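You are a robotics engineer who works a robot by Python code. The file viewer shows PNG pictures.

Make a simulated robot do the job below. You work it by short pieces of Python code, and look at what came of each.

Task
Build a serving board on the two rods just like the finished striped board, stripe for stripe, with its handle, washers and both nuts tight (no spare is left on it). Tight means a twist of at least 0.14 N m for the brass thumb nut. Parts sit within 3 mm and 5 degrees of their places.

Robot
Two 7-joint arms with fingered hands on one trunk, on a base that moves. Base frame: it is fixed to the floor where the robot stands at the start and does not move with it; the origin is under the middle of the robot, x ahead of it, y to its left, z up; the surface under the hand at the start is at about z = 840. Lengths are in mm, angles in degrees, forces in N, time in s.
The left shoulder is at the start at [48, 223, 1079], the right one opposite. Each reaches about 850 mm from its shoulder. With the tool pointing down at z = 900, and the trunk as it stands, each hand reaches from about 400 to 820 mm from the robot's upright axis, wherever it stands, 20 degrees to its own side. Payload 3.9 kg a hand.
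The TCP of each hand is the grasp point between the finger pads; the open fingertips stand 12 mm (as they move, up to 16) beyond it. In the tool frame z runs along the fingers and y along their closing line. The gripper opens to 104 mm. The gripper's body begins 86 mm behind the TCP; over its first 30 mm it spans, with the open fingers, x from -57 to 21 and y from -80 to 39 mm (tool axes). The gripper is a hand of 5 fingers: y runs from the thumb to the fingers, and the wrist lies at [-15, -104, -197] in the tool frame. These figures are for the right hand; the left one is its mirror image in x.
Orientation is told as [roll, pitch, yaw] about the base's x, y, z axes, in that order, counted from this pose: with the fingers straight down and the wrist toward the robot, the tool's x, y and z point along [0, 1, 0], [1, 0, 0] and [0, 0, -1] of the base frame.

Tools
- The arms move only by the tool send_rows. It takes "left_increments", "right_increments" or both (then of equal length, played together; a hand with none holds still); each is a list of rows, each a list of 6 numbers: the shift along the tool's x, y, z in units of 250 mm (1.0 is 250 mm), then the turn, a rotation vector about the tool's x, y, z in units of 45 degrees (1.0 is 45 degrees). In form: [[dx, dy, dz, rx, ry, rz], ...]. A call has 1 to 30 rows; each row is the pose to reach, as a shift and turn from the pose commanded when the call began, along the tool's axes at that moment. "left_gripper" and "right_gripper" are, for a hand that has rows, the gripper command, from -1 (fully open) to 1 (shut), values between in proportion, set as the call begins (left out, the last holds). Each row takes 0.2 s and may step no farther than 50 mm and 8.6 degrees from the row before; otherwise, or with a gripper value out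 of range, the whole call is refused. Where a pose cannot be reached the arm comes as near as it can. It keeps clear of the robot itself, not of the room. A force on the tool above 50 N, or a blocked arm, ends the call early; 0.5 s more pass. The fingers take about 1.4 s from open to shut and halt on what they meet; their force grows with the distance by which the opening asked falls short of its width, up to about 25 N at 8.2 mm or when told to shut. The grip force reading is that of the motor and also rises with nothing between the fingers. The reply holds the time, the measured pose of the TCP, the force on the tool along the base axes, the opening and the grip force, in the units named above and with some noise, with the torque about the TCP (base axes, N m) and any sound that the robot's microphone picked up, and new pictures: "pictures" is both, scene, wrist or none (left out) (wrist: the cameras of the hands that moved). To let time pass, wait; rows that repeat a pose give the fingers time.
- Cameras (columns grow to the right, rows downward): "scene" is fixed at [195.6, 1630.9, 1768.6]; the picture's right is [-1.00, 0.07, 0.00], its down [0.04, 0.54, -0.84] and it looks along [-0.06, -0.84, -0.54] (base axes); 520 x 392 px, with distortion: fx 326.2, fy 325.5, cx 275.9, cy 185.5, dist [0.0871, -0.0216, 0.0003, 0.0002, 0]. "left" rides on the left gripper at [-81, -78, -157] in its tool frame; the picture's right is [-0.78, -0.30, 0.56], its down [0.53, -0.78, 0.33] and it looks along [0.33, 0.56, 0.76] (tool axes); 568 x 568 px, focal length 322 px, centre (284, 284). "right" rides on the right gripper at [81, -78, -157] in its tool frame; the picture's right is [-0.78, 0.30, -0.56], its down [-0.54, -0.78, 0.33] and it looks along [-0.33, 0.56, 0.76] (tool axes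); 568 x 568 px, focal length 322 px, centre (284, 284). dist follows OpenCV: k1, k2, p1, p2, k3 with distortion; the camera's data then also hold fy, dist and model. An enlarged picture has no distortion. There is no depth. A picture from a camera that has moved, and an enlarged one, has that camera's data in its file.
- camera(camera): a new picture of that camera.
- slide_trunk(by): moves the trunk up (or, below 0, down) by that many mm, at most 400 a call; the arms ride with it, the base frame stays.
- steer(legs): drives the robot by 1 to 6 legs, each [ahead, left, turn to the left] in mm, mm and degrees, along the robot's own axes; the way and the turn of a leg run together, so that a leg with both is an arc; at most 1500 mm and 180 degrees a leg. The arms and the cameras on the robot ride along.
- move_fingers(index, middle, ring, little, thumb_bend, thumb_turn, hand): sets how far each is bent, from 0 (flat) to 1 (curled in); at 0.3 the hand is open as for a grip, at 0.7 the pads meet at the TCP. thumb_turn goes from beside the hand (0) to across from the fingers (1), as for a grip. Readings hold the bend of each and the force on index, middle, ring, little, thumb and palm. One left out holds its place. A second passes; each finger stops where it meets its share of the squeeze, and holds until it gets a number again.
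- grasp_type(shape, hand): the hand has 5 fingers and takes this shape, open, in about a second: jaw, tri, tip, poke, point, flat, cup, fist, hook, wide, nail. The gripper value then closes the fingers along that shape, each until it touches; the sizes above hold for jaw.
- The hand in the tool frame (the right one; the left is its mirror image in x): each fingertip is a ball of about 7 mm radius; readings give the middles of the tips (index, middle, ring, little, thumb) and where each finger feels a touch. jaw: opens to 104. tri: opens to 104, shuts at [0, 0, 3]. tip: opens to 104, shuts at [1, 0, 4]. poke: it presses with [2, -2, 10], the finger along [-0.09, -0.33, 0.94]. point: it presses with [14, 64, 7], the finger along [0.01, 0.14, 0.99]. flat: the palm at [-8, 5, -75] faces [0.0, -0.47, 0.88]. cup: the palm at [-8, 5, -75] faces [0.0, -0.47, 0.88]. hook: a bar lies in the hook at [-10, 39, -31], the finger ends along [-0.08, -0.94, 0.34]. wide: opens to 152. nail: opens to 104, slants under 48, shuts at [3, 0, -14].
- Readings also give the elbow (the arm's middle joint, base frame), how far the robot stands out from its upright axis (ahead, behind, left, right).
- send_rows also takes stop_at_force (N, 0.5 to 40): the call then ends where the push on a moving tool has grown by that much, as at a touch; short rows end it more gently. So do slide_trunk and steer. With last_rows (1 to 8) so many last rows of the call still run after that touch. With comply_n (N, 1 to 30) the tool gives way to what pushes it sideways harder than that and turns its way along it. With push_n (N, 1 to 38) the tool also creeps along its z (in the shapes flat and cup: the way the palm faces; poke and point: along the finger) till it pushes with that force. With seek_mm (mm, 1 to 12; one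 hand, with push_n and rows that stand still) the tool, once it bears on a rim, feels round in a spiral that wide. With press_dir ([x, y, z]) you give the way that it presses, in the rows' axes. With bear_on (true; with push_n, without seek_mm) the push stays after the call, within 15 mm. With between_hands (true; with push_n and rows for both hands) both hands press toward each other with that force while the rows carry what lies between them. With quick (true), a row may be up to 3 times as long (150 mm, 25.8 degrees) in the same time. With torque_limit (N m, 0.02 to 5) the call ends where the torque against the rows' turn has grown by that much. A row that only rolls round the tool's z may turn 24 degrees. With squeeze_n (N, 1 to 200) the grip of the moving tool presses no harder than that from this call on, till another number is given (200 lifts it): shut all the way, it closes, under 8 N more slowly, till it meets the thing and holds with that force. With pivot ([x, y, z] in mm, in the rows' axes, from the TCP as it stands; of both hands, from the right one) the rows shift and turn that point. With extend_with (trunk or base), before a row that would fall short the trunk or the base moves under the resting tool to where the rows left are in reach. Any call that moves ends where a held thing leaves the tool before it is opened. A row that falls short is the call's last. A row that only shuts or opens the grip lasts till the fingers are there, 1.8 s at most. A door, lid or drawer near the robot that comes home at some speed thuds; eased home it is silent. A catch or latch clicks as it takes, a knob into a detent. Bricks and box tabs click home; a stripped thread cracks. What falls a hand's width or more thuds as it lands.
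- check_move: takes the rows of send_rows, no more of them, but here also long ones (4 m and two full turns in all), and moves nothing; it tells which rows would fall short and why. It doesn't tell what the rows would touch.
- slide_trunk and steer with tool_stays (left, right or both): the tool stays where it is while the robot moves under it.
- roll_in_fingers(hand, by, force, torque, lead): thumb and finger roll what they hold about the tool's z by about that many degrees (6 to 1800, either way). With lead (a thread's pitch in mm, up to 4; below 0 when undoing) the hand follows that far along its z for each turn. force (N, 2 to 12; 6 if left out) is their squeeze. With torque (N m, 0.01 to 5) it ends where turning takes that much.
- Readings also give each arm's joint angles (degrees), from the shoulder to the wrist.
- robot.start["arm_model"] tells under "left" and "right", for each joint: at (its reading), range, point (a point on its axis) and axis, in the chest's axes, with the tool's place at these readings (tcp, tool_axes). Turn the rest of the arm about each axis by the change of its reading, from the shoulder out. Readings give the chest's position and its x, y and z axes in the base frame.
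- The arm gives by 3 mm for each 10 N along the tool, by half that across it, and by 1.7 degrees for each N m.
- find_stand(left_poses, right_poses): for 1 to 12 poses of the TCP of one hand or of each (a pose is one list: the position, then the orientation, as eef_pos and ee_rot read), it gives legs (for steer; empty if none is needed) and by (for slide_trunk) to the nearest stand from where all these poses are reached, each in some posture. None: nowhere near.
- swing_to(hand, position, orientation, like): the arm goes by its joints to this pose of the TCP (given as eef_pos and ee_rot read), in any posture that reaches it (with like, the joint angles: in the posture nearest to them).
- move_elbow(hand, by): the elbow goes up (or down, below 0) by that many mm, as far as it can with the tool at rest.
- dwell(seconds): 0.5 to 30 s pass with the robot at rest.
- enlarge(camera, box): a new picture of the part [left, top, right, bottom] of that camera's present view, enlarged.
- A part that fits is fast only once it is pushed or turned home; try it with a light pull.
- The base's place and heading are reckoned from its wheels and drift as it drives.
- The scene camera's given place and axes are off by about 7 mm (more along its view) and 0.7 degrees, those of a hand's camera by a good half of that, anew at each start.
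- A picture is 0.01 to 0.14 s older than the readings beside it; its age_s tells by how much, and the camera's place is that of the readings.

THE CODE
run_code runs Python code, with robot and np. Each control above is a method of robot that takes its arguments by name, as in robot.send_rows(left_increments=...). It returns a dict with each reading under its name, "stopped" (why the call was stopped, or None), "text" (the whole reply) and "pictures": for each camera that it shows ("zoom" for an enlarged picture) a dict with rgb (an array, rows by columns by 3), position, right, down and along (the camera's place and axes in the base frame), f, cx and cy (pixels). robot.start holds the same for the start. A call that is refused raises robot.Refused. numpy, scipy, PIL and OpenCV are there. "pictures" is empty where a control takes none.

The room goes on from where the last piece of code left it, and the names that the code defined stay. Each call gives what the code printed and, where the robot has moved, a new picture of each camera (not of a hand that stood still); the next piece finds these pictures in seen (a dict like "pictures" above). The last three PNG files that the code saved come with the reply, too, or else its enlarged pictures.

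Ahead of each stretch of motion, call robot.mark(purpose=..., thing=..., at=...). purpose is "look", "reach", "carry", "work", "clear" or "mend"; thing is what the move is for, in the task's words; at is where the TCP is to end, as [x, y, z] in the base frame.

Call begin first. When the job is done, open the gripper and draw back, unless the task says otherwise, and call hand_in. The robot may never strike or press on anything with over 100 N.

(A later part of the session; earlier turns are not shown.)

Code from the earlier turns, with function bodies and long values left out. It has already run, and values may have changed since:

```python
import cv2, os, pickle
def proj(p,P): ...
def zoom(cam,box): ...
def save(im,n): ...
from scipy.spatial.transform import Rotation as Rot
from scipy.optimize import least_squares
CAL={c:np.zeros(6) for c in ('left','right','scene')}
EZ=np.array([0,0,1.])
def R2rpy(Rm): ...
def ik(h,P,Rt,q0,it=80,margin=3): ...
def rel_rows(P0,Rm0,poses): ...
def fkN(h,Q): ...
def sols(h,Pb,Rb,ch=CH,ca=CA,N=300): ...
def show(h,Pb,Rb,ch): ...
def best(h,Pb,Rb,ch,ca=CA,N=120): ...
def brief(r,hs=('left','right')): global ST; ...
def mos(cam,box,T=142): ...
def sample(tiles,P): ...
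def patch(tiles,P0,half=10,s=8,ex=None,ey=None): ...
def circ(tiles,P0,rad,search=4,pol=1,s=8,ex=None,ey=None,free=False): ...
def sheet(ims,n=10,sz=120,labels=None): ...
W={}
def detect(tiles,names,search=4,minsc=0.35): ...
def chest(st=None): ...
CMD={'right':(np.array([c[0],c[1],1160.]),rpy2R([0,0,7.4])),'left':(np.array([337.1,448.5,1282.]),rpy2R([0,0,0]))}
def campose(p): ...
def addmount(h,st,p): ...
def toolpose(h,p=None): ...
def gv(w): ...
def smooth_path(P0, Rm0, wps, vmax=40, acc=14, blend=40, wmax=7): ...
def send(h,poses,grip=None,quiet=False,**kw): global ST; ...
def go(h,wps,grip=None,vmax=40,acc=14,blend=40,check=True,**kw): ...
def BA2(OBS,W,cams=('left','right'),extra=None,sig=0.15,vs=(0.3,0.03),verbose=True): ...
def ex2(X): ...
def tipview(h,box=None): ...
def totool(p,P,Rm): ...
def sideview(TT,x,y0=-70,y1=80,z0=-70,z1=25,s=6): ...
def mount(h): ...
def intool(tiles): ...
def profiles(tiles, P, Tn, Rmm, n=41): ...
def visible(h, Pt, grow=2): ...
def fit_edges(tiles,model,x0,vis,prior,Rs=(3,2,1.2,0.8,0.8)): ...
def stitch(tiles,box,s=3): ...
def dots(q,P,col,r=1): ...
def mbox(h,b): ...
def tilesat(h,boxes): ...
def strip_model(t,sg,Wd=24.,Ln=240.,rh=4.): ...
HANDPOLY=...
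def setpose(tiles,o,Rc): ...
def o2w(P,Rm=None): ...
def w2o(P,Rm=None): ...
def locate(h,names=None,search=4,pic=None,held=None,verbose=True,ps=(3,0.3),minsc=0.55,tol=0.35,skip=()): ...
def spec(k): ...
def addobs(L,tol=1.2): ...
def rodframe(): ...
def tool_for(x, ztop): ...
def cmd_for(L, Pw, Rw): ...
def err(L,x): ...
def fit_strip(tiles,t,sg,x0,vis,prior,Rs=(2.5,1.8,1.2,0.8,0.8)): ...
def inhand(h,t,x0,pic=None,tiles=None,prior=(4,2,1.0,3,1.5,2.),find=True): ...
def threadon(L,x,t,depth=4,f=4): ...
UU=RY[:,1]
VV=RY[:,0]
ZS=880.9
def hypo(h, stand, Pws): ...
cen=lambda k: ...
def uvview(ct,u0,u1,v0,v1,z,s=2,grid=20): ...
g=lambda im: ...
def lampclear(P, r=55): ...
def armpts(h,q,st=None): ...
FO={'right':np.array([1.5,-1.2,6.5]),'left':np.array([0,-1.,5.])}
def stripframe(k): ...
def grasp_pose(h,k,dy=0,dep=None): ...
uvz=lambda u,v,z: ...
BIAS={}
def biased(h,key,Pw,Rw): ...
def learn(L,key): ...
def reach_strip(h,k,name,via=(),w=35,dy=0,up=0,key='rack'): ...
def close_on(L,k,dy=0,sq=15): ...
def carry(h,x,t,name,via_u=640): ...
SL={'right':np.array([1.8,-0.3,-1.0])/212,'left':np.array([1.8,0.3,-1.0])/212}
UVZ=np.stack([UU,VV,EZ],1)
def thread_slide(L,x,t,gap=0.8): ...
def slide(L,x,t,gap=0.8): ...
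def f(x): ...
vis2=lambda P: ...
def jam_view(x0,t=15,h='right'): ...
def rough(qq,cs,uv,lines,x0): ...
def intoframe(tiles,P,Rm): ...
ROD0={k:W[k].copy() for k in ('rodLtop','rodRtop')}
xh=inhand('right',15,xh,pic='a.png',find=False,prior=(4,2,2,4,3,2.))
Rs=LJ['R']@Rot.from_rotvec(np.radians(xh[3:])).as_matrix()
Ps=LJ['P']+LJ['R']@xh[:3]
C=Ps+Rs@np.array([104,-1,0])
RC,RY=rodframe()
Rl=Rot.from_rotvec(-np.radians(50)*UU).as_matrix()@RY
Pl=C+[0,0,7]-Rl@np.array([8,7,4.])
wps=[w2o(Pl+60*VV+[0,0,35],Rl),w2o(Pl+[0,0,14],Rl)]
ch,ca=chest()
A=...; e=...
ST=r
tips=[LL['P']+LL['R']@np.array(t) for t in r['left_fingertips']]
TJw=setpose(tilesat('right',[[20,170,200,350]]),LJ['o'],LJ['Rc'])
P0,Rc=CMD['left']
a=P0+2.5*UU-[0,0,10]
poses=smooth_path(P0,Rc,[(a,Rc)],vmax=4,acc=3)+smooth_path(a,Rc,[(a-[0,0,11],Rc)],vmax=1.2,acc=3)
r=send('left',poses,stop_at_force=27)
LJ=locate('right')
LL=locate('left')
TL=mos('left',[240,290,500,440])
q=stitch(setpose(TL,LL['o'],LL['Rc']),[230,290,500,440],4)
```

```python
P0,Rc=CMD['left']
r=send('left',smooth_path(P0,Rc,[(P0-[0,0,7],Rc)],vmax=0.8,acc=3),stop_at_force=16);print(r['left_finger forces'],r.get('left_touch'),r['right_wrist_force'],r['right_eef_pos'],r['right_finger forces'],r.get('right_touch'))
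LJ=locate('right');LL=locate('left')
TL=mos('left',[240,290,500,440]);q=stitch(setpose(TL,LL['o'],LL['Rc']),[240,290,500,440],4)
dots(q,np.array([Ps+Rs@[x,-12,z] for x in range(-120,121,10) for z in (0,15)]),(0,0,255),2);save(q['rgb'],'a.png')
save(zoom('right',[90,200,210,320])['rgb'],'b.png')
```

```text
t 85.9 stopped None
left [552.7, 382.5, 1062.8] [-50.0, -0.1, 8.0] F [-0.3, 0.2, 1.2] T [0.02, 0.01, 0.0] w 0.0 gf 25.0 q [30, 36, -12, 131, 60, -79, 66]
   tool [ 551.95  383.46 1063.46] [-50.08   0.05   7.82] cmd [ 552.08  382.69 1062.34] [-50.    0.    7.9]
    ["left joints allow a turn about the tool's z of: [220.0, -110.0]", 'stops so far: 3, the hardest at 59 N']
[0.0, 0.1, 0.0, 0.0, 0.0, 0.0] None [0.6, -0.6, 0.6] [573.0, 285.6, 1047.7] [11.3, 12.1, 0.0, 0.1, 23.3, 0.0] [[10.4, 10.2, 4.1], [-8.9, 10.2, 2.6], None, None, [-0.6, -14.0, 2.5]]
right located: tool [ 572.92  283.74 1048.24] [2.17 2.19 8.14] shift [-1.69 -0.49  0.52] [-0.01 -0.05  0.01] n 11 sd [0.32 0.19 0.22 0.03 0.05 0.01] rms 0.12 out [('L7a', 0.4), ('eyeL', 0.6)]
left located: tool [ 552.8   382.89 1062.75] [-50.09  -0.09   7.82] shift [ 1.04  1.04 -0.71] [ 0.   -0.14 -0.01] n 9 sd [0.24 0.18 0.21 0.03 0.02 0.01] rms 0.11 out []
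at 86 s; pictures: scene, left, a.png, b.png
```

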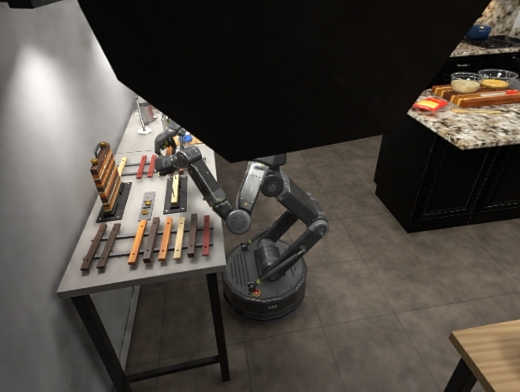

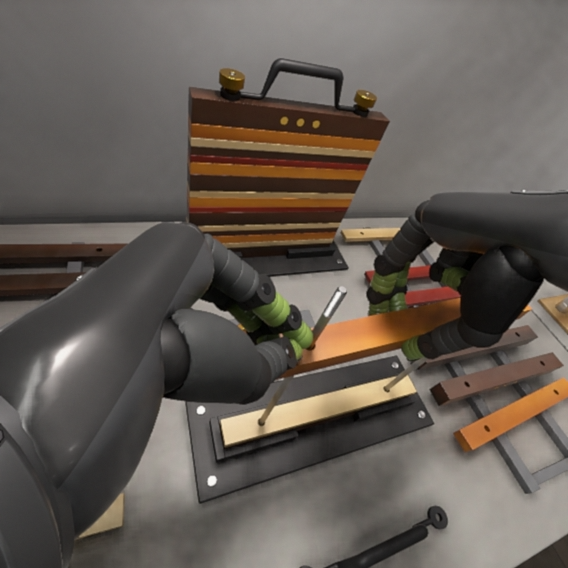

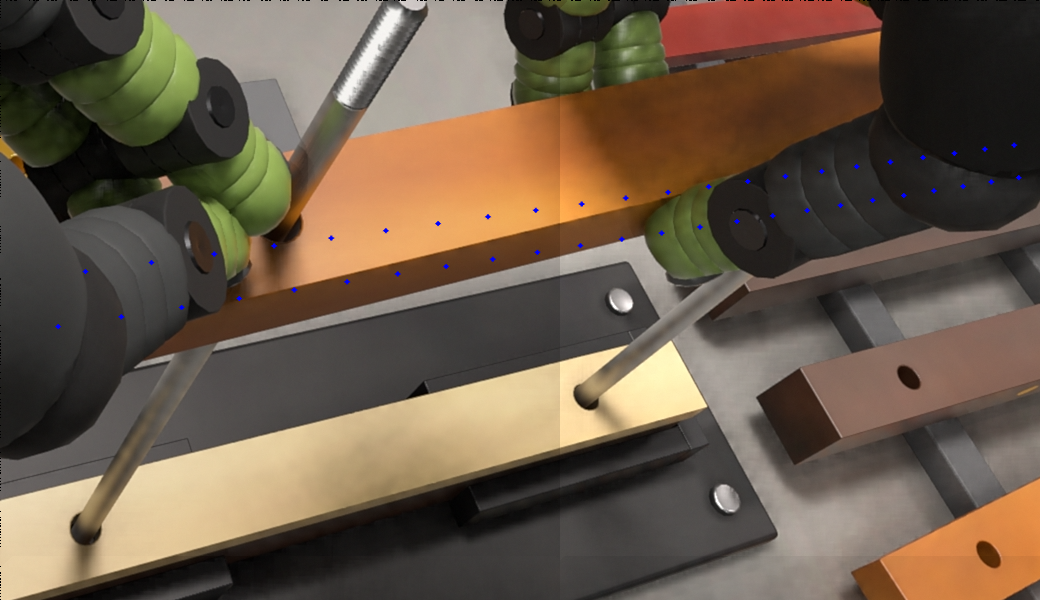

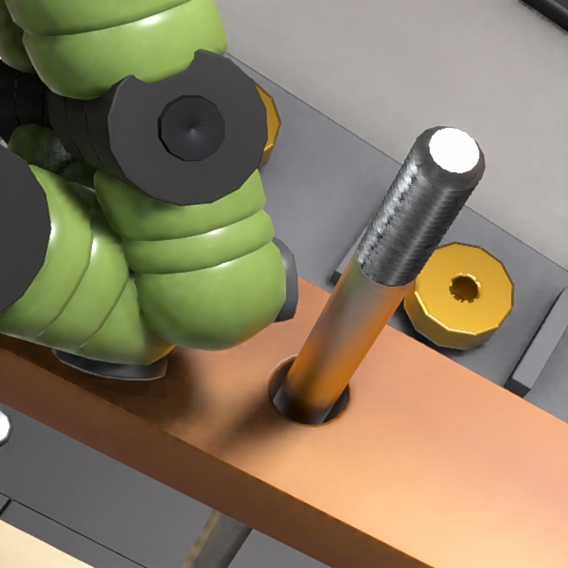

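```python
P0,Rc=CMD['left'];Rg=stripframe('L8')[1]
from scipy.spatial.transform import Slerp
half=lambda A,B,s:Slerp([0,1],Rot.from_matrix([A,B]))(s).as_matrix()
LL=reach_strip('left','L8','first thin brown strip',via=[(P0+30*VV+[0,0,20],Rc),(w2o(uvz(660,470,1040)),half(Rc,Rg,0.75))],up=20)
save(tipview('left'),'c.png')
LJ=locate('right');xh=inhand('right',15,[-2.5,-1,-0.5,1.5,-4,0],pic='a.png',find=True,prior=(4,2,2,4,3,2.));e=err(LJ,xh)
```

```text
t 90.7 stopped None
left [808.8, 634.4, 882.1] [-0.1, 0.0, 5.0] F [0.6, -0.1, 0.0] T [-0.02, 0.0, -0.01] w 32.9 gf 0.1 q [65, 24, -36, 42, 42, -59, 1]
   tool [808.21 634.96 881.93] [-0.09  0.03  4.91] cmd [807.71 634.88 880.61] [0.  0.  4.9]
    ["left joints allow a turn about the tool's z of: [20.0, -60.0]", 'stops so far: 3, the hardest at 59 N']
left located: tool [808.53 633.8  881.35] [-0.06  0.05  4.95] shift [ 0.51  0.44 -0.59] [0.02 0.02 0.04] n 2 sd [0.33 0.28 0.27 0.09 0.08 0.05] rms 0.05 out [('L7a', 0.8)]
   bias rack [1.01 0.53 0.74] [-0.07  0.04  0.05]
   off (ahead,left,up) [ 1.07  0.39 20.74] elbow [404.3, 604.3, 1062.6]
right located: tool [ 572.74  283.91 1048.19] [2.33 2.19 8.22] shift [-2.32 -1.6   0.15] [-0.06  0.07 -0.04] n 14 sd [0.29 0.18 0.18 0.03 0.04 0.01] rms 0.11 out [('eyeL', 0.7)]
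in hand [-2.03 -2.23 -1.89  0.5  -1.28  0.44 -0.11  0.28  0.32] sd [0.03 0.04 0.07 0.25 0.06 0.03] inl 162 / 216 far 8 n [50, 33, 33, 13, 0, 8, 25, 0]
hole-rod (ahead,left,top above tip): L [  0.84  -0.32 -52.77] R [  0.41  -0.28 -55.8 ] tilt [1.03 2.7  7.79]
at 91 s; pictures: scene, left, c.png, a.png
```

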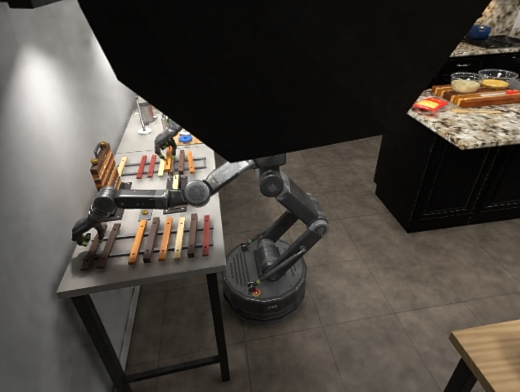

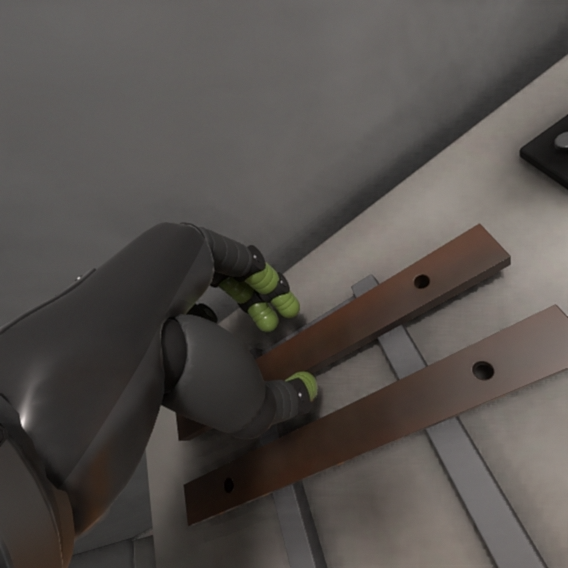

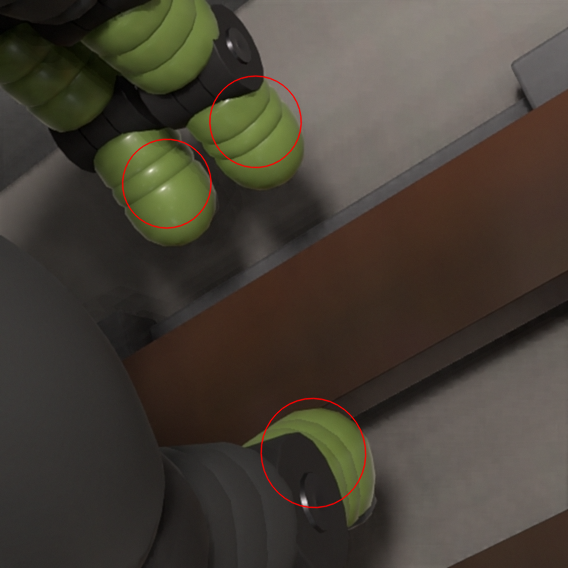

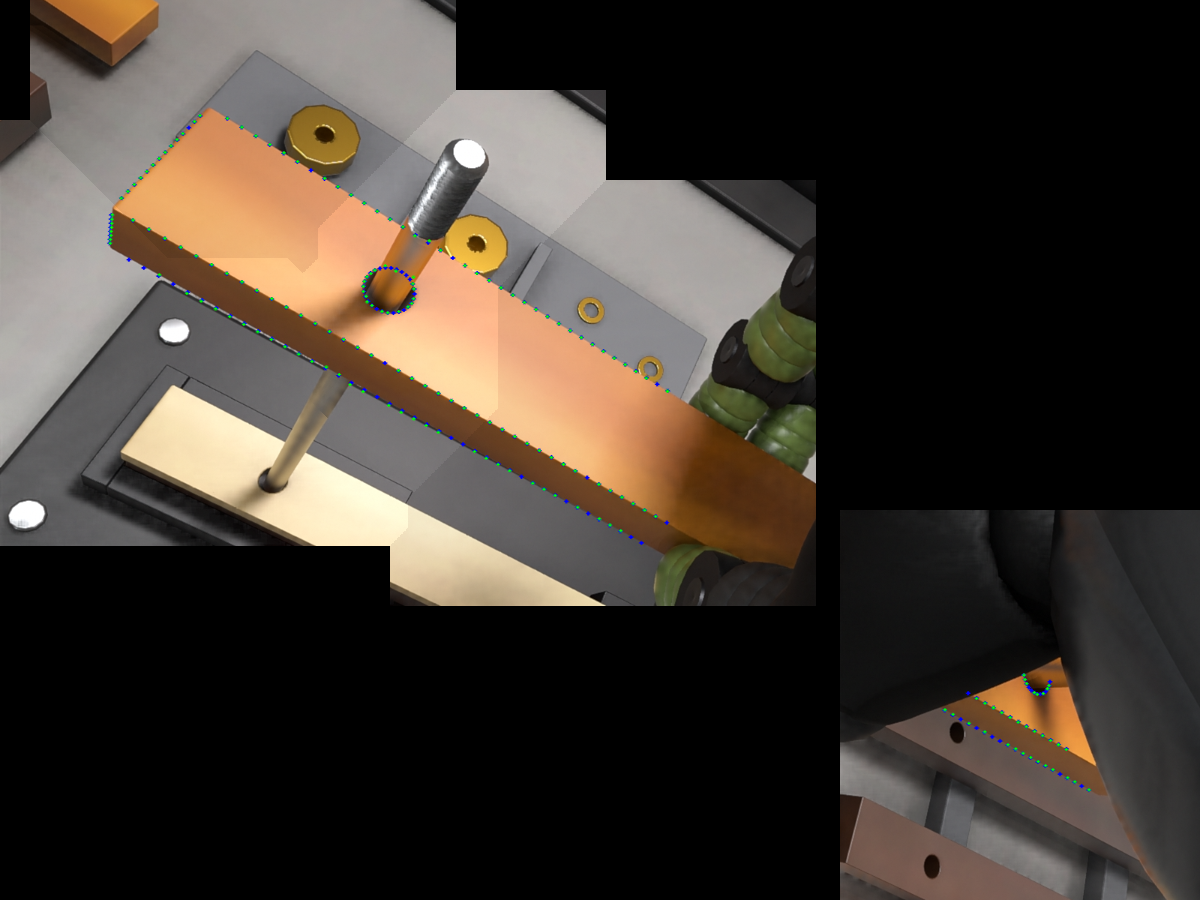

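```python
def tipL(L,search=3):
    h=L['h'];k='rodLtop' if h=='right' else 'rodRtop';q=setpose([L['p']],L['o'],L['Rc'])[0];uv=proj(q,W[k]);x0=int(np.clip(uv[0]-50,0,468));y0=int(np.clip(uv[1]-50,0,468))
    z=zoom(h,[x0,y0,x0+100,y0+100]);P,sc,im=circ(setpose([z],L['o'],L['Rc']),W[k],2.15,search,-1)
    if P is not None:print('   tip',k,((P-W[k])@UVZ).round(2),'score %.2f r %.2f'%(sc,circ.r))
    return P,sc
tipL(LJ)
robot.mark(purpose='carry',thing='first orange strip',at=w2o(tool_for(xh,ZS+15)[0]).round(1).tolist())
def lower(L,x,zt,f=3,comp=True,lead=8):
    h=L['h'];z0=(L['P']+L['R']@x[:3])[2];dz=z0-zt
    a=cmd_for(L,*tool_for(x,z0-min(lead,dz/2)));Pw,Rw=tool_for(x,zt);b=cmd_for(L,Pw-UVZ@SL[h]*dz*comp,Rw)
    poses=smooth_path(*CMD[h],[a],vmax=3,acc=4,wmax=1.2);n=int(np.ceil(dz/10))
    poses+=[(a[0]+(b[0]-a[0])*(i+1)/n,b[1]) for i in range(n)]
    r=send(h,poses,stop_at_force=f);L=locate(h);x=inhand(h,TH_,x,find=False,pic='b.png');e=err(L,x)
    print('   miss',((L['P']-Pw)@UVZ).round(2),'dz',dz.round(),'gap',(e[:,2]+rodframe()[0][2]-TH_-ZS).round(1),'elbow',r[h+'_elbow']);return L,x
TH_=15
LJ,xh=lower(LJ,xh,975,comp=False)
```

```text
tip rodLtop [-0.22 -0.28  0.  ] score 0.91 r 1.95
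t 94.5 stopped None
right [572.6, 286.2, 971.8] [1.3, -0.3, 8.3] F [0.2, -0.2, 0.2] T [-0.02, -0.01, 0.0] w 15.2 gf 23.7 q [107, 18, -108, 117, 59, -78, 107]
   tool [573.84 286.54 972.44] [ 1.34 -0.46  8.24] cmd [572.35 288.15 974.9 ] [ 1.97 -0.19  8.45]
    ["right joints allow a turn about the tool's z of: [90.0, -60.0]", 'stops so far: 3, the hardest at 59 N']
right located: tool [572.16 283.64 973.04] [ 1.33 -0.43  8.19] shift [-1.49 -1.29  0.6 ] [-0.01  0.02 -0.04] n 9 sd [0.25 0.27 0.2  0.03 0.06 0.01] rms 0.14 out [('eyeL', 1.2)]
in hand [-1.63 -2.15 -1.73  0.58 -0.96  0.15 -0.16  0.01  0.25] sd [0.04 0.04 0.07 0.25 0.07 0.03] inl 193 / 218 far 10 n [52, 34, 59, 14, 0, 6, 28, 0]
hole-rod (ahead,left,top above tip): L [  -0.2    -0.05 -129.05] R [   0.22   -0.04 -130.22] tilt [0.37 0.15 8.05]
   miss [-0.07 -0.46 -0.14] dz 75.0 gap [79.4 78.2] elbow [521.6, -35.2, 1262.0]
at 95 s; pictures: scene, right, b.png
```

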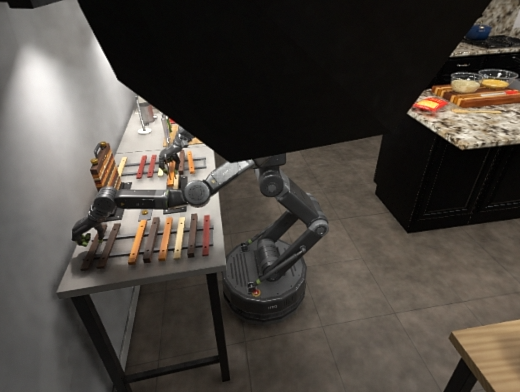

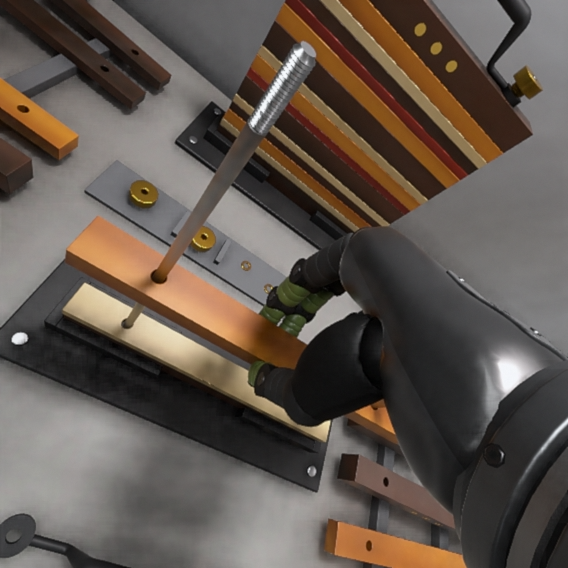

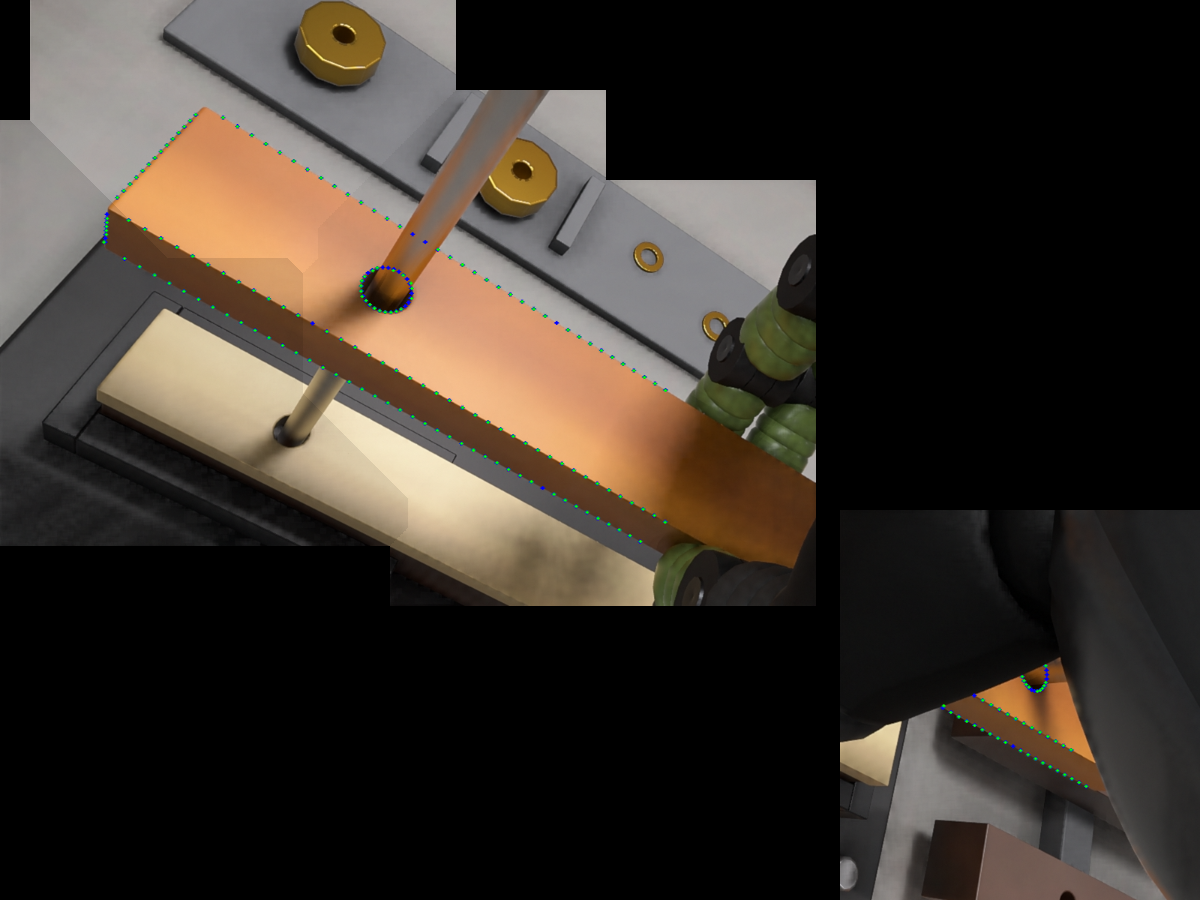

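```python
def send(h,poses,grip=None,quiet=False,**kw):
    global ST
    P0,Rm0=CMD[h]
    a={h+'_increments':rel_rows(P0,Rm0,poses)}
    if grip is not None:a[h+'_gripper']=float(grip)
    r=robot.send_rows(**a,**kw);ST=r
    tp=toolpose(h);pm=(tp[0]+r[h+'_eef_pos'])/2
    if any(k in kw for k in ('push_n','comply_n')): CMD[h]=(pm,tp[1])
    elif r['stopped'] is None: CMD[h]=(np.array(poses[-1][0],float),poses[-1][1])
    elif "row's line" in r['stopped']:
        L=[(P0,Rm0)]+list(poses);best=None
        for (A,Ra),(B,Rb) in zip(L,L[1:]):
            d=B-A;s=np.clip((pm-A)@d/max(d@d,1e-9),0,1);e=np.linalg.norm(A+s*d-pm)
            if best is None or e<best[0]:best=(e,A+s*d,half(Ra,Rb,s))
        CMD[h]=best[1:]
    else: CMD[h]=(pm,tp[1])
    if not quiet:
        print('t',r['time'],h,r[h+'_eef_pos'],r[h+'_ee_rot'],'F',r[h+'_wrist_force'],'T',r.get(h+'_torque'),'w',r[h+'_gripper_width'],'q',np.round(r[h+'_joint angles']).astype(int).tolist(),'| cmd',CMD[h][0].round(1),R2rpy(CMD[h][1]).round(1))
    if r['stopped']:print('   STOP',r['stopped'][:110])
    ex_=[l for l in r['text'].split('\n') if not l.startswith(('left','right','time','trunk travel','robot x','stands out','chest','stop'))]
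    if ex_:print('   ',ex_)
    return r
CMD['right']=w2o(LJ['P'],LJ['R']);BIAS.pop(('right','top'),None);BIAS.pop(('right','rack'),None)
for k in ROD0: W[k]=ROD0[k]+UVZ@[-0.5,0.55,0]
LJ,xh=lower(LJ,xh,ZS+15-3,comp=False)
```

```text
t 99.2 right [572.4, 286.1, 893.7] [1.1, -0.8, 8.3] F [0.4, 0.3, 0.8] T [0.02, -0.01, -0.02] w 15.3 q [98, 16, -115, 115, 46, -76, 112] | cmd [572.5 285.1 893.8] [ 1.  -0.6  8. ]
   STOP stopped in row 13 (right hand): the force on the tool changed by as much as was asked; the commanded pose now 
right located: tool [572.43 282.59 893.83] [ 1.04 -0.78  8.25] shift [-1.15 -0.41 -0.14] [0.04 0.   0.02] n 7 sd [0.15 0.24 0.14 0.04 0.02 0.02] rms 0.12 out []
in hand [-1.37 -2.23 -1.96  0.23 -1.28  0.01 -0.18  0.15  0.3 ] sd [0.04 0.05 0.08 0.25 0.07 0.03] inl 187 / 214 far 10 n [50, 35, 54, 12, 0, 6, 30, 0]
hole-rod (ahead,left,top above tip): L [  -0.54   -0.73 -208.9 ] R [   0.42   -0.71 -208.35] tilt [-0.25 -0.55  8.25]
   miss [ 0.02 -0.96  2.62] dz 82.0 gap [-0.4  0.1] elbow [526.2, -19.5, 1212.7]
at 99 s; pictures: scene, right, b.png
```

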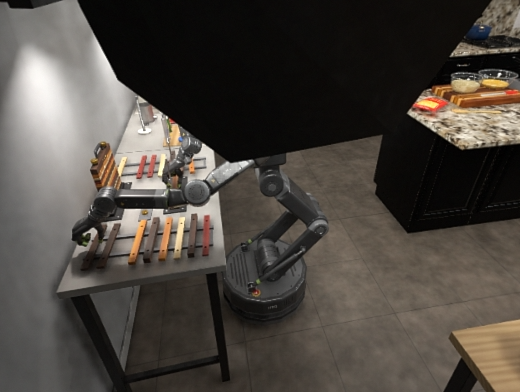

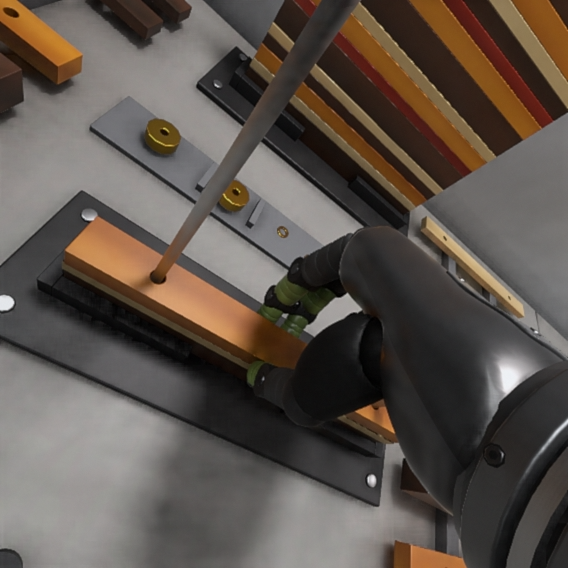

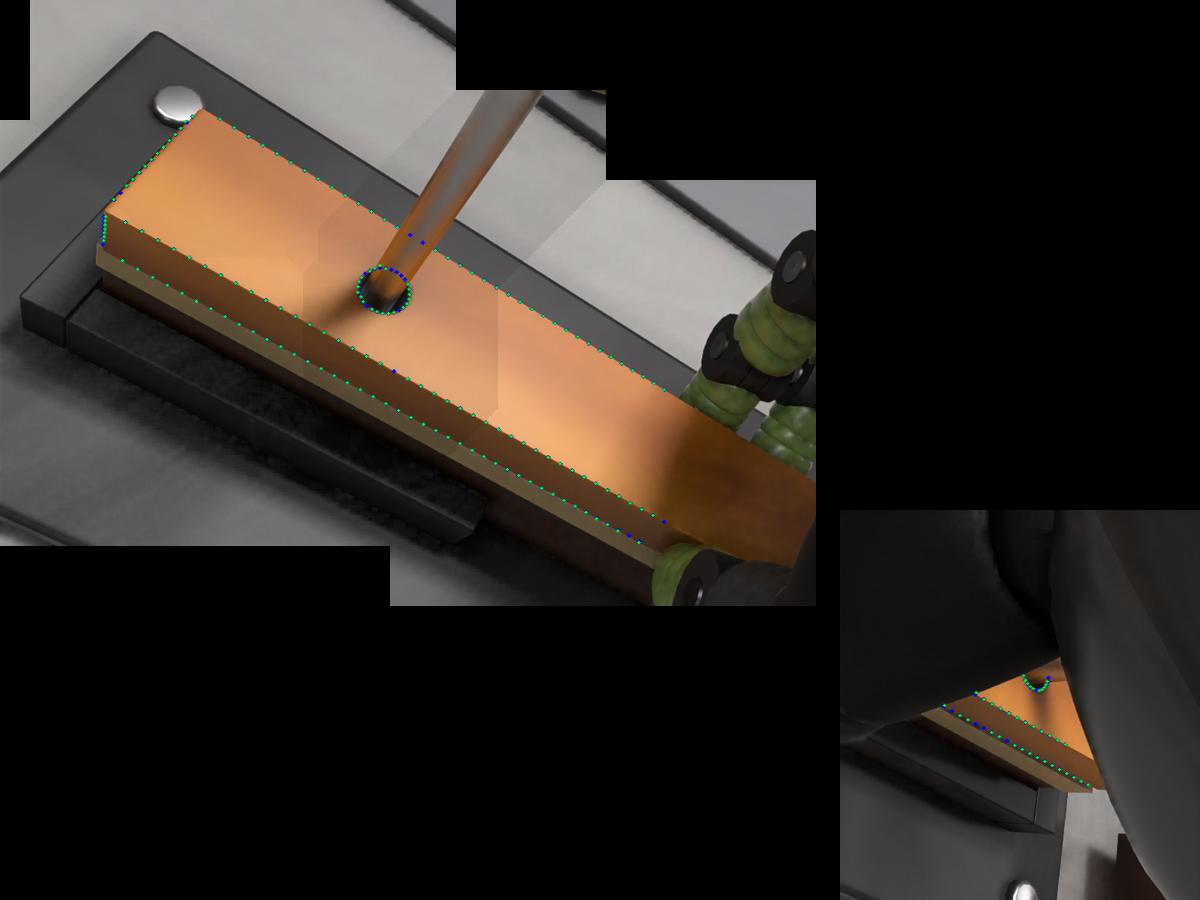

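```python
SL={'right':np.array([0.003,-0.008,-0.003]),'left':np.array([0.003,0.004,-0.003])}
def release(h,name,w=36):
    P0,Rc=CMD[h];robot.mark(purpose='clear',thing=name,at=[round(float(P0[0]),1),round(float(P0[1]),1),1150])
    r=send(h,[(P0,Rc)],grip=gv(w-1.5),quiet=True);print('released',r[h+'_gripper_width'],r['time'],r[h+'_wrist_force'])
def outvia(h,u=650):
    s=-1 if h=='right' else 1;P0,Rc=CMD[h];RC,RY=rodframe()
    return [(np.r_[P0[:2],1152],Rc),(w2o(uvz(u,RC@VV+s*190,1140)),RY)]
release('right','first orange strip');ZS+=15
LR=reach_strip('right','R9','second maple strip',via=outvia('right'),up=20)
xl=close_on(LL,'L8')
print(ST['left_fingertips'],ST.get('left_touch'));save(tipview('left'),'c.png')
```

```text
released 34.8 100.7 [0.5, -0.6, 0.0]
t 106.8 right [901.7, 37.8, 881.0] [0.1, 0.0, 7.6] F [-0.1, 0.4, -0.7] T [0.03, 0.02, 0.0] w 33.7 q [85, 27, -100, 41, 82, -42, 22] | cmd [900.9  37.8 880.9] [0.  0.  7.6]
right located: tool [901.57  37.37 880.68] [-0.03  0.08  7.55] shift [ 0.21 -0.81  0.05] [-0. -0. -0.] n 1 sd [1.17 0.32 2.78 0.08 0.08 0.08] rms 0.0 out []
   bias rack [ 0.86  1.16 -0.18] [-0.04  0.08 -0.02]
   off (ahead,left,up) [ 1.01  1.03 19.82] elbow [514.4, -83.4, 1147.8]
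t 108.0 left [808.2, 633.3, 859.5] [0.0, 0.0, 4.9] F [-2.0, 0.0, -0.4] T [-0.01, -0.03, 0.01] w 32.9 q [64, 23, -36, 40, 42, -56, 0] | cmd [806.7 634.3 859.9] [ 0.1 -0.   4.9]
t 109.5 left [808.1, 633.2, 859.5] [0.0, 0.0, 5.0] F [-0.6, -0.1, 0.6] T [-0.01, 0.0, 0.0] w 20.0 q [64, 23, -36, 40, 42, -56, 0] | cmd [806.7 634.3 859.9] [ 0.1 -0.   4.9]
   fingers [7.1, 6.1, 0.0, 0.1, 13.4, 0.0]
in hand [ 1.01 -1.9  -0.11  0.17  0.4   0.05 -0.19  0.02  0.15] sd [0.04 0.25 0.56 0.32 0.26 0.11] inl 178 / 211 far 0 n [50, 36, 53, 12, 0, 4, 23, 0]
[[-8.3, 15.6, 4.4], [9.7, 17.2, 3.1], [24.7, -7.7, -61.0], [36.2, -6.9, -67.0], [-0.1, -16.9, 3.2]] [[-7.2, 11.5, 4.2], [8.5, 12.0, 3.1], None, None, [0.8, -11.7, 2.7]]
at 110 s; pictures: scene, right, left, c.png
```

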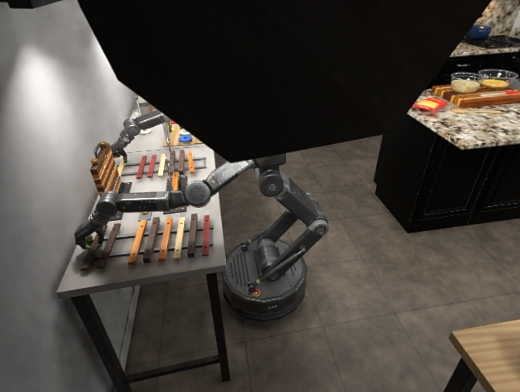

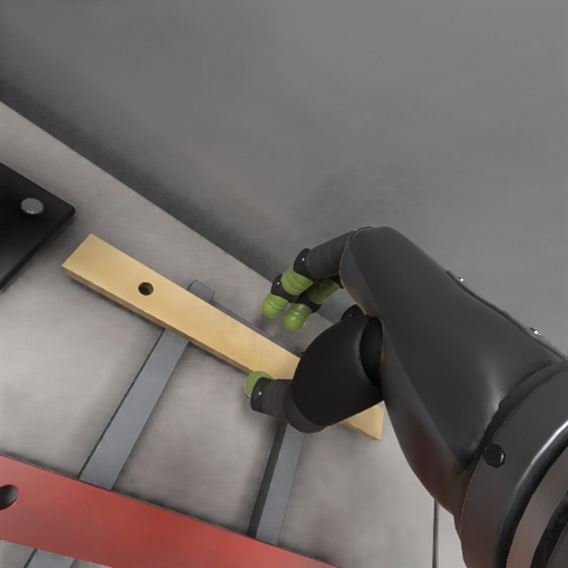

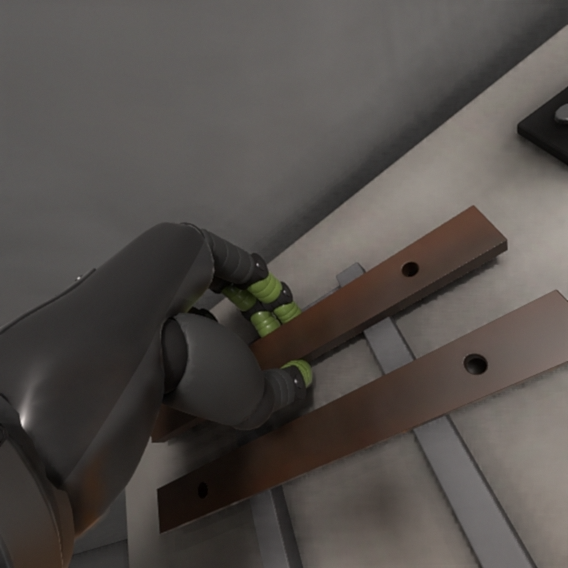

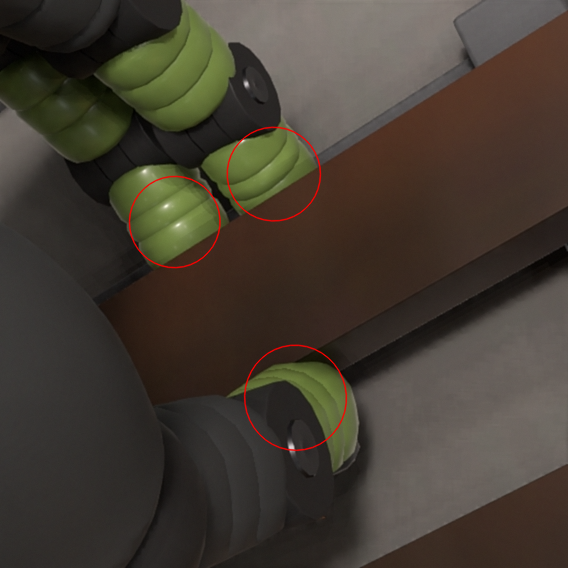

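```python
def simarm(h,poses):
    ch,ca=chest();q=np.array(ST[h+'_joint angles']);out=[]
    for P,Rm in poses:
        q,e=ik(h,ca.T@(P-ch),ca.T@Rm,q,margin=10);A=armpts(h,q);out.append((q,e,A[1],lampclear(A[0])))
    return out
def go(h,wps,grip=None,vmax=40,acc=14,blend=40,check=True,wmax=7,**kw):
    poses=smooth_path(*CMD[h],wps,vmax,acc,blend,wmax)
    assert len(poses)<=30,len(poses)
    if check:
        t=robot.check_move(**{h+'_increments':rel_rows(*CMD[h],poses)})['text']
        if 'every row is in reach' not in t: print(t); raise RuntimeError('reach')
        if h=='left':
            o=simarm(h,poses);i=int(np.argmin([a[3] for a in o]));print('   sim: clearance',round(o[i][3]),'elbow',o[i][2].round(),'end',o[-1][0].round(),o[-1][2].round())
            if o[i][3]<-30: raise RuntimeError('lamp')
    return send(h,poses,grip,**kw)
FO['left']=np.array([0.3,-1.8,5.8]);TH_=11
LL,xl=carry('left',xl,11,'first thin brown strip')
```

```text
sim: clearance -4 elbow [ 357.  694. 1194.] end [ 102.   19.  -74.  112.   68. -104.   87.] [ 438.  576. 1246.]
t 114.8 left [574.4, 283.0, 1125.8] [-0.4, -0.1, 8.3] F [0.2, 0.4, -0.2] T [0.02, 0.01, 0.03] w 18.9 q [106, 20, -78, 112, 71, -100, 88] | cmd [ 572.6  282.5 1124.3] [-0.4 -0.2  8. ]
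left located: tool [ 574.68  281.55 1125.07] [-0.44 -0.08  8.13] shift [1.52 0.09 1.11] [-0.02 -0.06 -0.09] n 15 sd [0.26 0.2  0.16 0.03 0.03 0.01] rms 0.11 out []
   bias top [2.3  0.69 0.81] [-0.05  0.08  0.18]
in hand [ 0.73 -1.62 -0.24  0.26  0.58  0.07 -0.22 -0.14  0.29] sd [0.04 0.24 0.54 0.3  0.24 0.1 ] inl 171 / 211 far 0 n [52, 34, 53, 6, 0, 5, 21, 0]
hole-rod (ahead,left,top above tip): L [ 2.42  0.08 21.21] R [ 2.88  0.09 20.68] tilt [0.14 0.18 8.06]
   elbow [428.7, 578.1, 1265.1] fingers [6.7, 6.0, 0.0, 0.0, 12.8, 0.0]
at 115 s; pictures: scene, left, b.png
```

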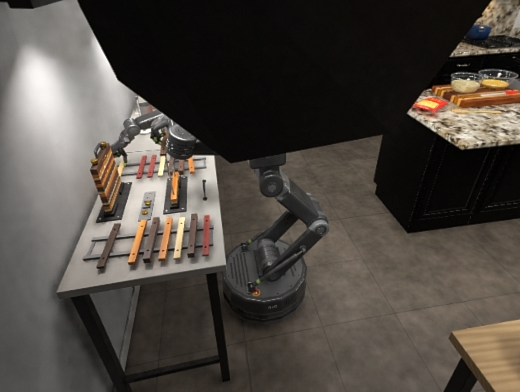

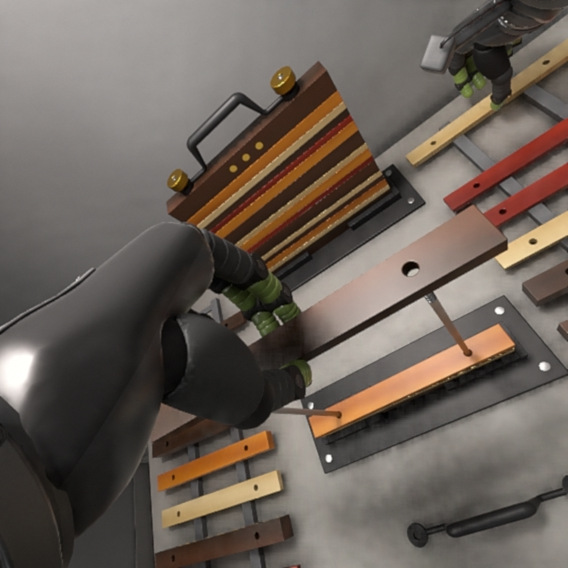

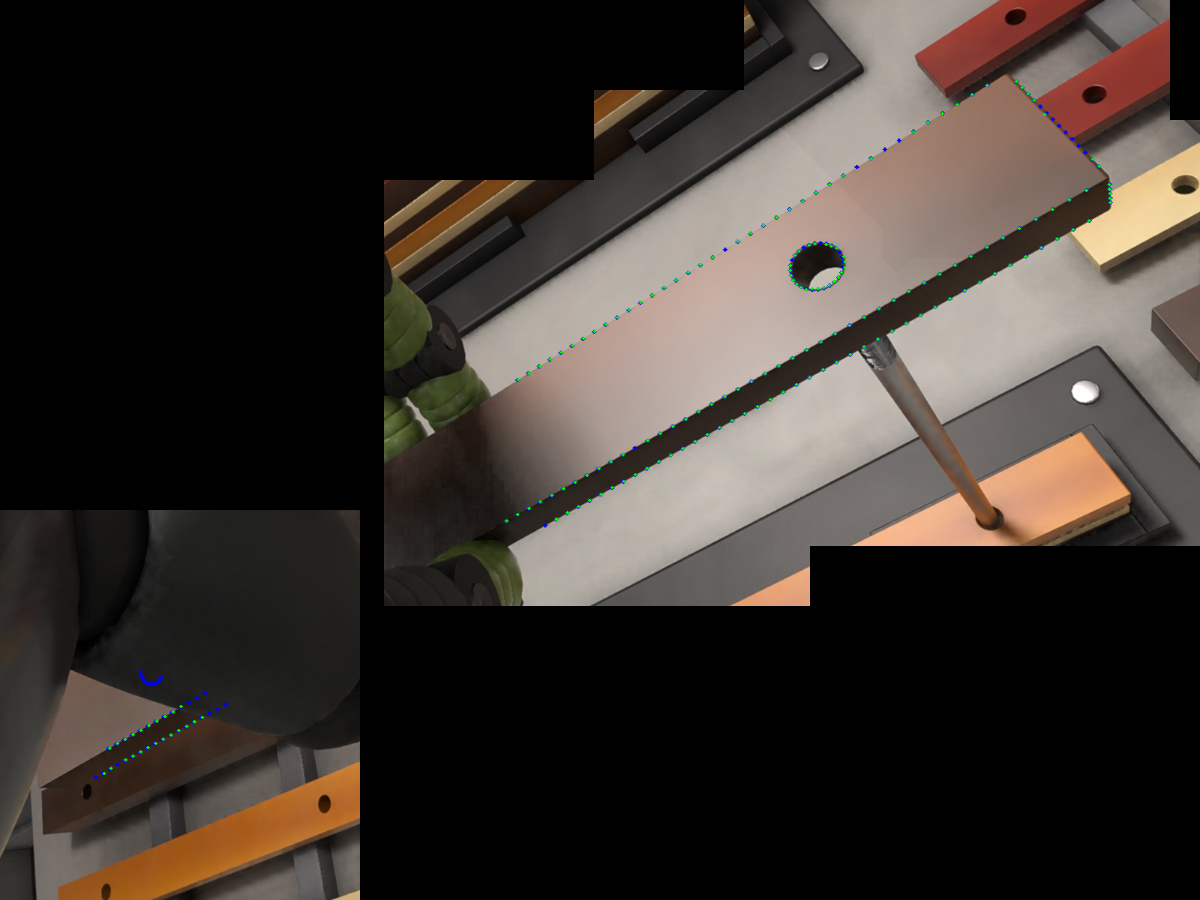

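```python
POLY={'right':HANDPOLY,'left':np.array([[303,314],[296,293],[270,266],[245,240],[205,224],[165,220],[0,328],[0,568],[100,568],[112,500],[128,480],[140,452],[148,425],[154,402],[185,414],[215,426],[245,432],[270,417],[300,402],[315,378],[306,358],[280,362],[262,366],[252,343],[275,334]],np.float32)}
def visible(h,Pt,grow=2):
    t,Rk=mount(h);c=(Pt-t-Rk@CAL[h][:3]*(h=='left'))@Rk;uv=284+321.9*c[:,:2]/c[:,2:]
    return np.array([cv2.pointPolygonTest(POLY[h],(float(u),float(v)),True)<-grow for u,v in uv])
def rodfit(L,x=None,t=0,pic=None,update=False):
    h=L['h'];o=L['o'];q0=setpose([L['p']],o,L['Rc'])[0];zt=ROD0['rodLtop'][2]
    zs=np.arange(ZS+4,zt-3,2.5);B=[];S=[];K=[]
    for j,k in enumerate(('rodLtop','rodRtop')):
        for z in zs:
            P=np.r_[W[k][:2],z];Pt=L['R'].T@(P-L['P']);uv=proj(q0,P)
            if not visible(h,Pt[None],4)[0] or uv.min()<6 or uv.max()>562:continue
            if x is not None:
                Rs=Rot.from_rotvec(np.radians(x[3:])).as_matrix();a=Rs.T@(Pt-x[:3]);c=Rs.T@(L['R'].T@(o-L['P'])-x[:3])
                if a[2]>-1:
                    hid=[(a+(c-a)*(a[2]-zz)/(a[2]-c[2])) for zz in (0,min(t,a[2]))]
                    if any(abs(p[0])<124 and abs(p[1])<14.5 for p in hid):continue
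            B.append(np.r_[ROD0[k][:2],z]);S.append((z-846)/(zt-846));K.append(j)
    B=np.array(B);S=np.array(S);K=np.array(K);uv=proj(q0,B);tiles=[];boxes=[]
    for u,v in uv:
        if any(b[0]+10<=u<=b[2]-10 and b[1]+10<=v<=b[3]-10 for b in boxes):continue
        x0=int(np.clip(u-71,0,426));y0=int(np.clip(v-71,0,426))
        if [x0,y0,x0+142,y0+142] in boxes:continue
        boxes.append([x0,y0,x0+142,y0+142]);tiles.append(zoom(h,boxes[-1]))
    tiles=setpose(tiles,o,L['Rc']);cur=(W['rodLtop']-ROD0['rodLtop'])@UVZ
    y0=np.array([-0.3,cur[0],cur[1],0,0]);y=y0.copy()   # ahead at base, ahead at tip, left, lean left, radius
    N=np.cross(EZ,B-o);N/=np.linalg.norm(N,axis=1)[:,None];sg=np.r_[np.ones(len(B)),-np.ones(len(B))];B2=np.vstack([B,B]);S2=np.r_[S,S];N2=np.vstack([N,N]);K2=np.r_[K,K]
    mod=lambda y:B2+(y[0]+(y[1]-y[0])*S2)[:,None]*UU+(y[2]+y[3]*(S2-1))[:,None]*VV+(sg*(3+y[4]))[:,None]*N2
    for Rmm in (2,1.3,0.9):
        P=mod(y);off,ok,Nn,b=profiles(tiles,P,np.tile(EZ,(len(P),1)),Rmm);Q=P+off[:,None]*Nn
        n=np.cross(EZ,Q-o);n/=np.linalg.norm(n,axis=1)[:,None]
        s=least_squares(lambda y:np.r_[((mod(y)-o)*n).sum(1)[ok]/0.15,(y-y0)/[0.5,1.5,1,0.15,0.1]],y,loss='soft_l1');y=s.x
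    e=s.fun[:-5]*0.15;sd=np.sqrt(np.diag(np.linalg.inv(s.jac.T@s.jac)))
    print('   rods: ahead base/tip',y[:2].round(2),'left',y[2].round(2),'lean',y[3].round(2),'dr',y[4].round(2),'sd',sd[:3].round(2),'n',[int(((K2[ok]==j)&(abs(e)<.3)).sum()) for j in (0,1)],'/',len(B2))
    if pic:
        q=stitch(tiles,mbox(h,[60,200,400,460]));dots(q,mod(y),(0,0,255),1.3);dots(q,Q[ok],(0,255,0),0.9);save(q['rgb'],pic)
    if update:
        for k in ROD0:W[k]=ROD0[k]+UVZ@[y[1],y[2],0]
    return y,sd
xl=inhand('left',11,xl,pic='b.png');rodfit(LL,xl,11,pic='a.png');err(LL,xl)
```

```text
in hand [ 0.79 -1.63 -0.22  0.67  0.53  0.07 -0.16 -0.33  0.28] sd [0.04 0.07 0.13 0.27 0.06 0.03] inl 197 / 221 far 12 n [59, 38, 56, 6, 1, 4, 22, 11]
   rods: ahead base/tip [-0.24 -0.42] left 0.03 lean -0.13 dr -0.12 sd [0.08 0.12 0.03] n [57, 132] / 232
hole-rod (ahead,left,top above tip): L [ 2.43  0.14 21.13] R [ 2.86  0.15 20.72] tilt [0.09 0.58 8.06]
at 115 s; pictures: b.png, a.png
```

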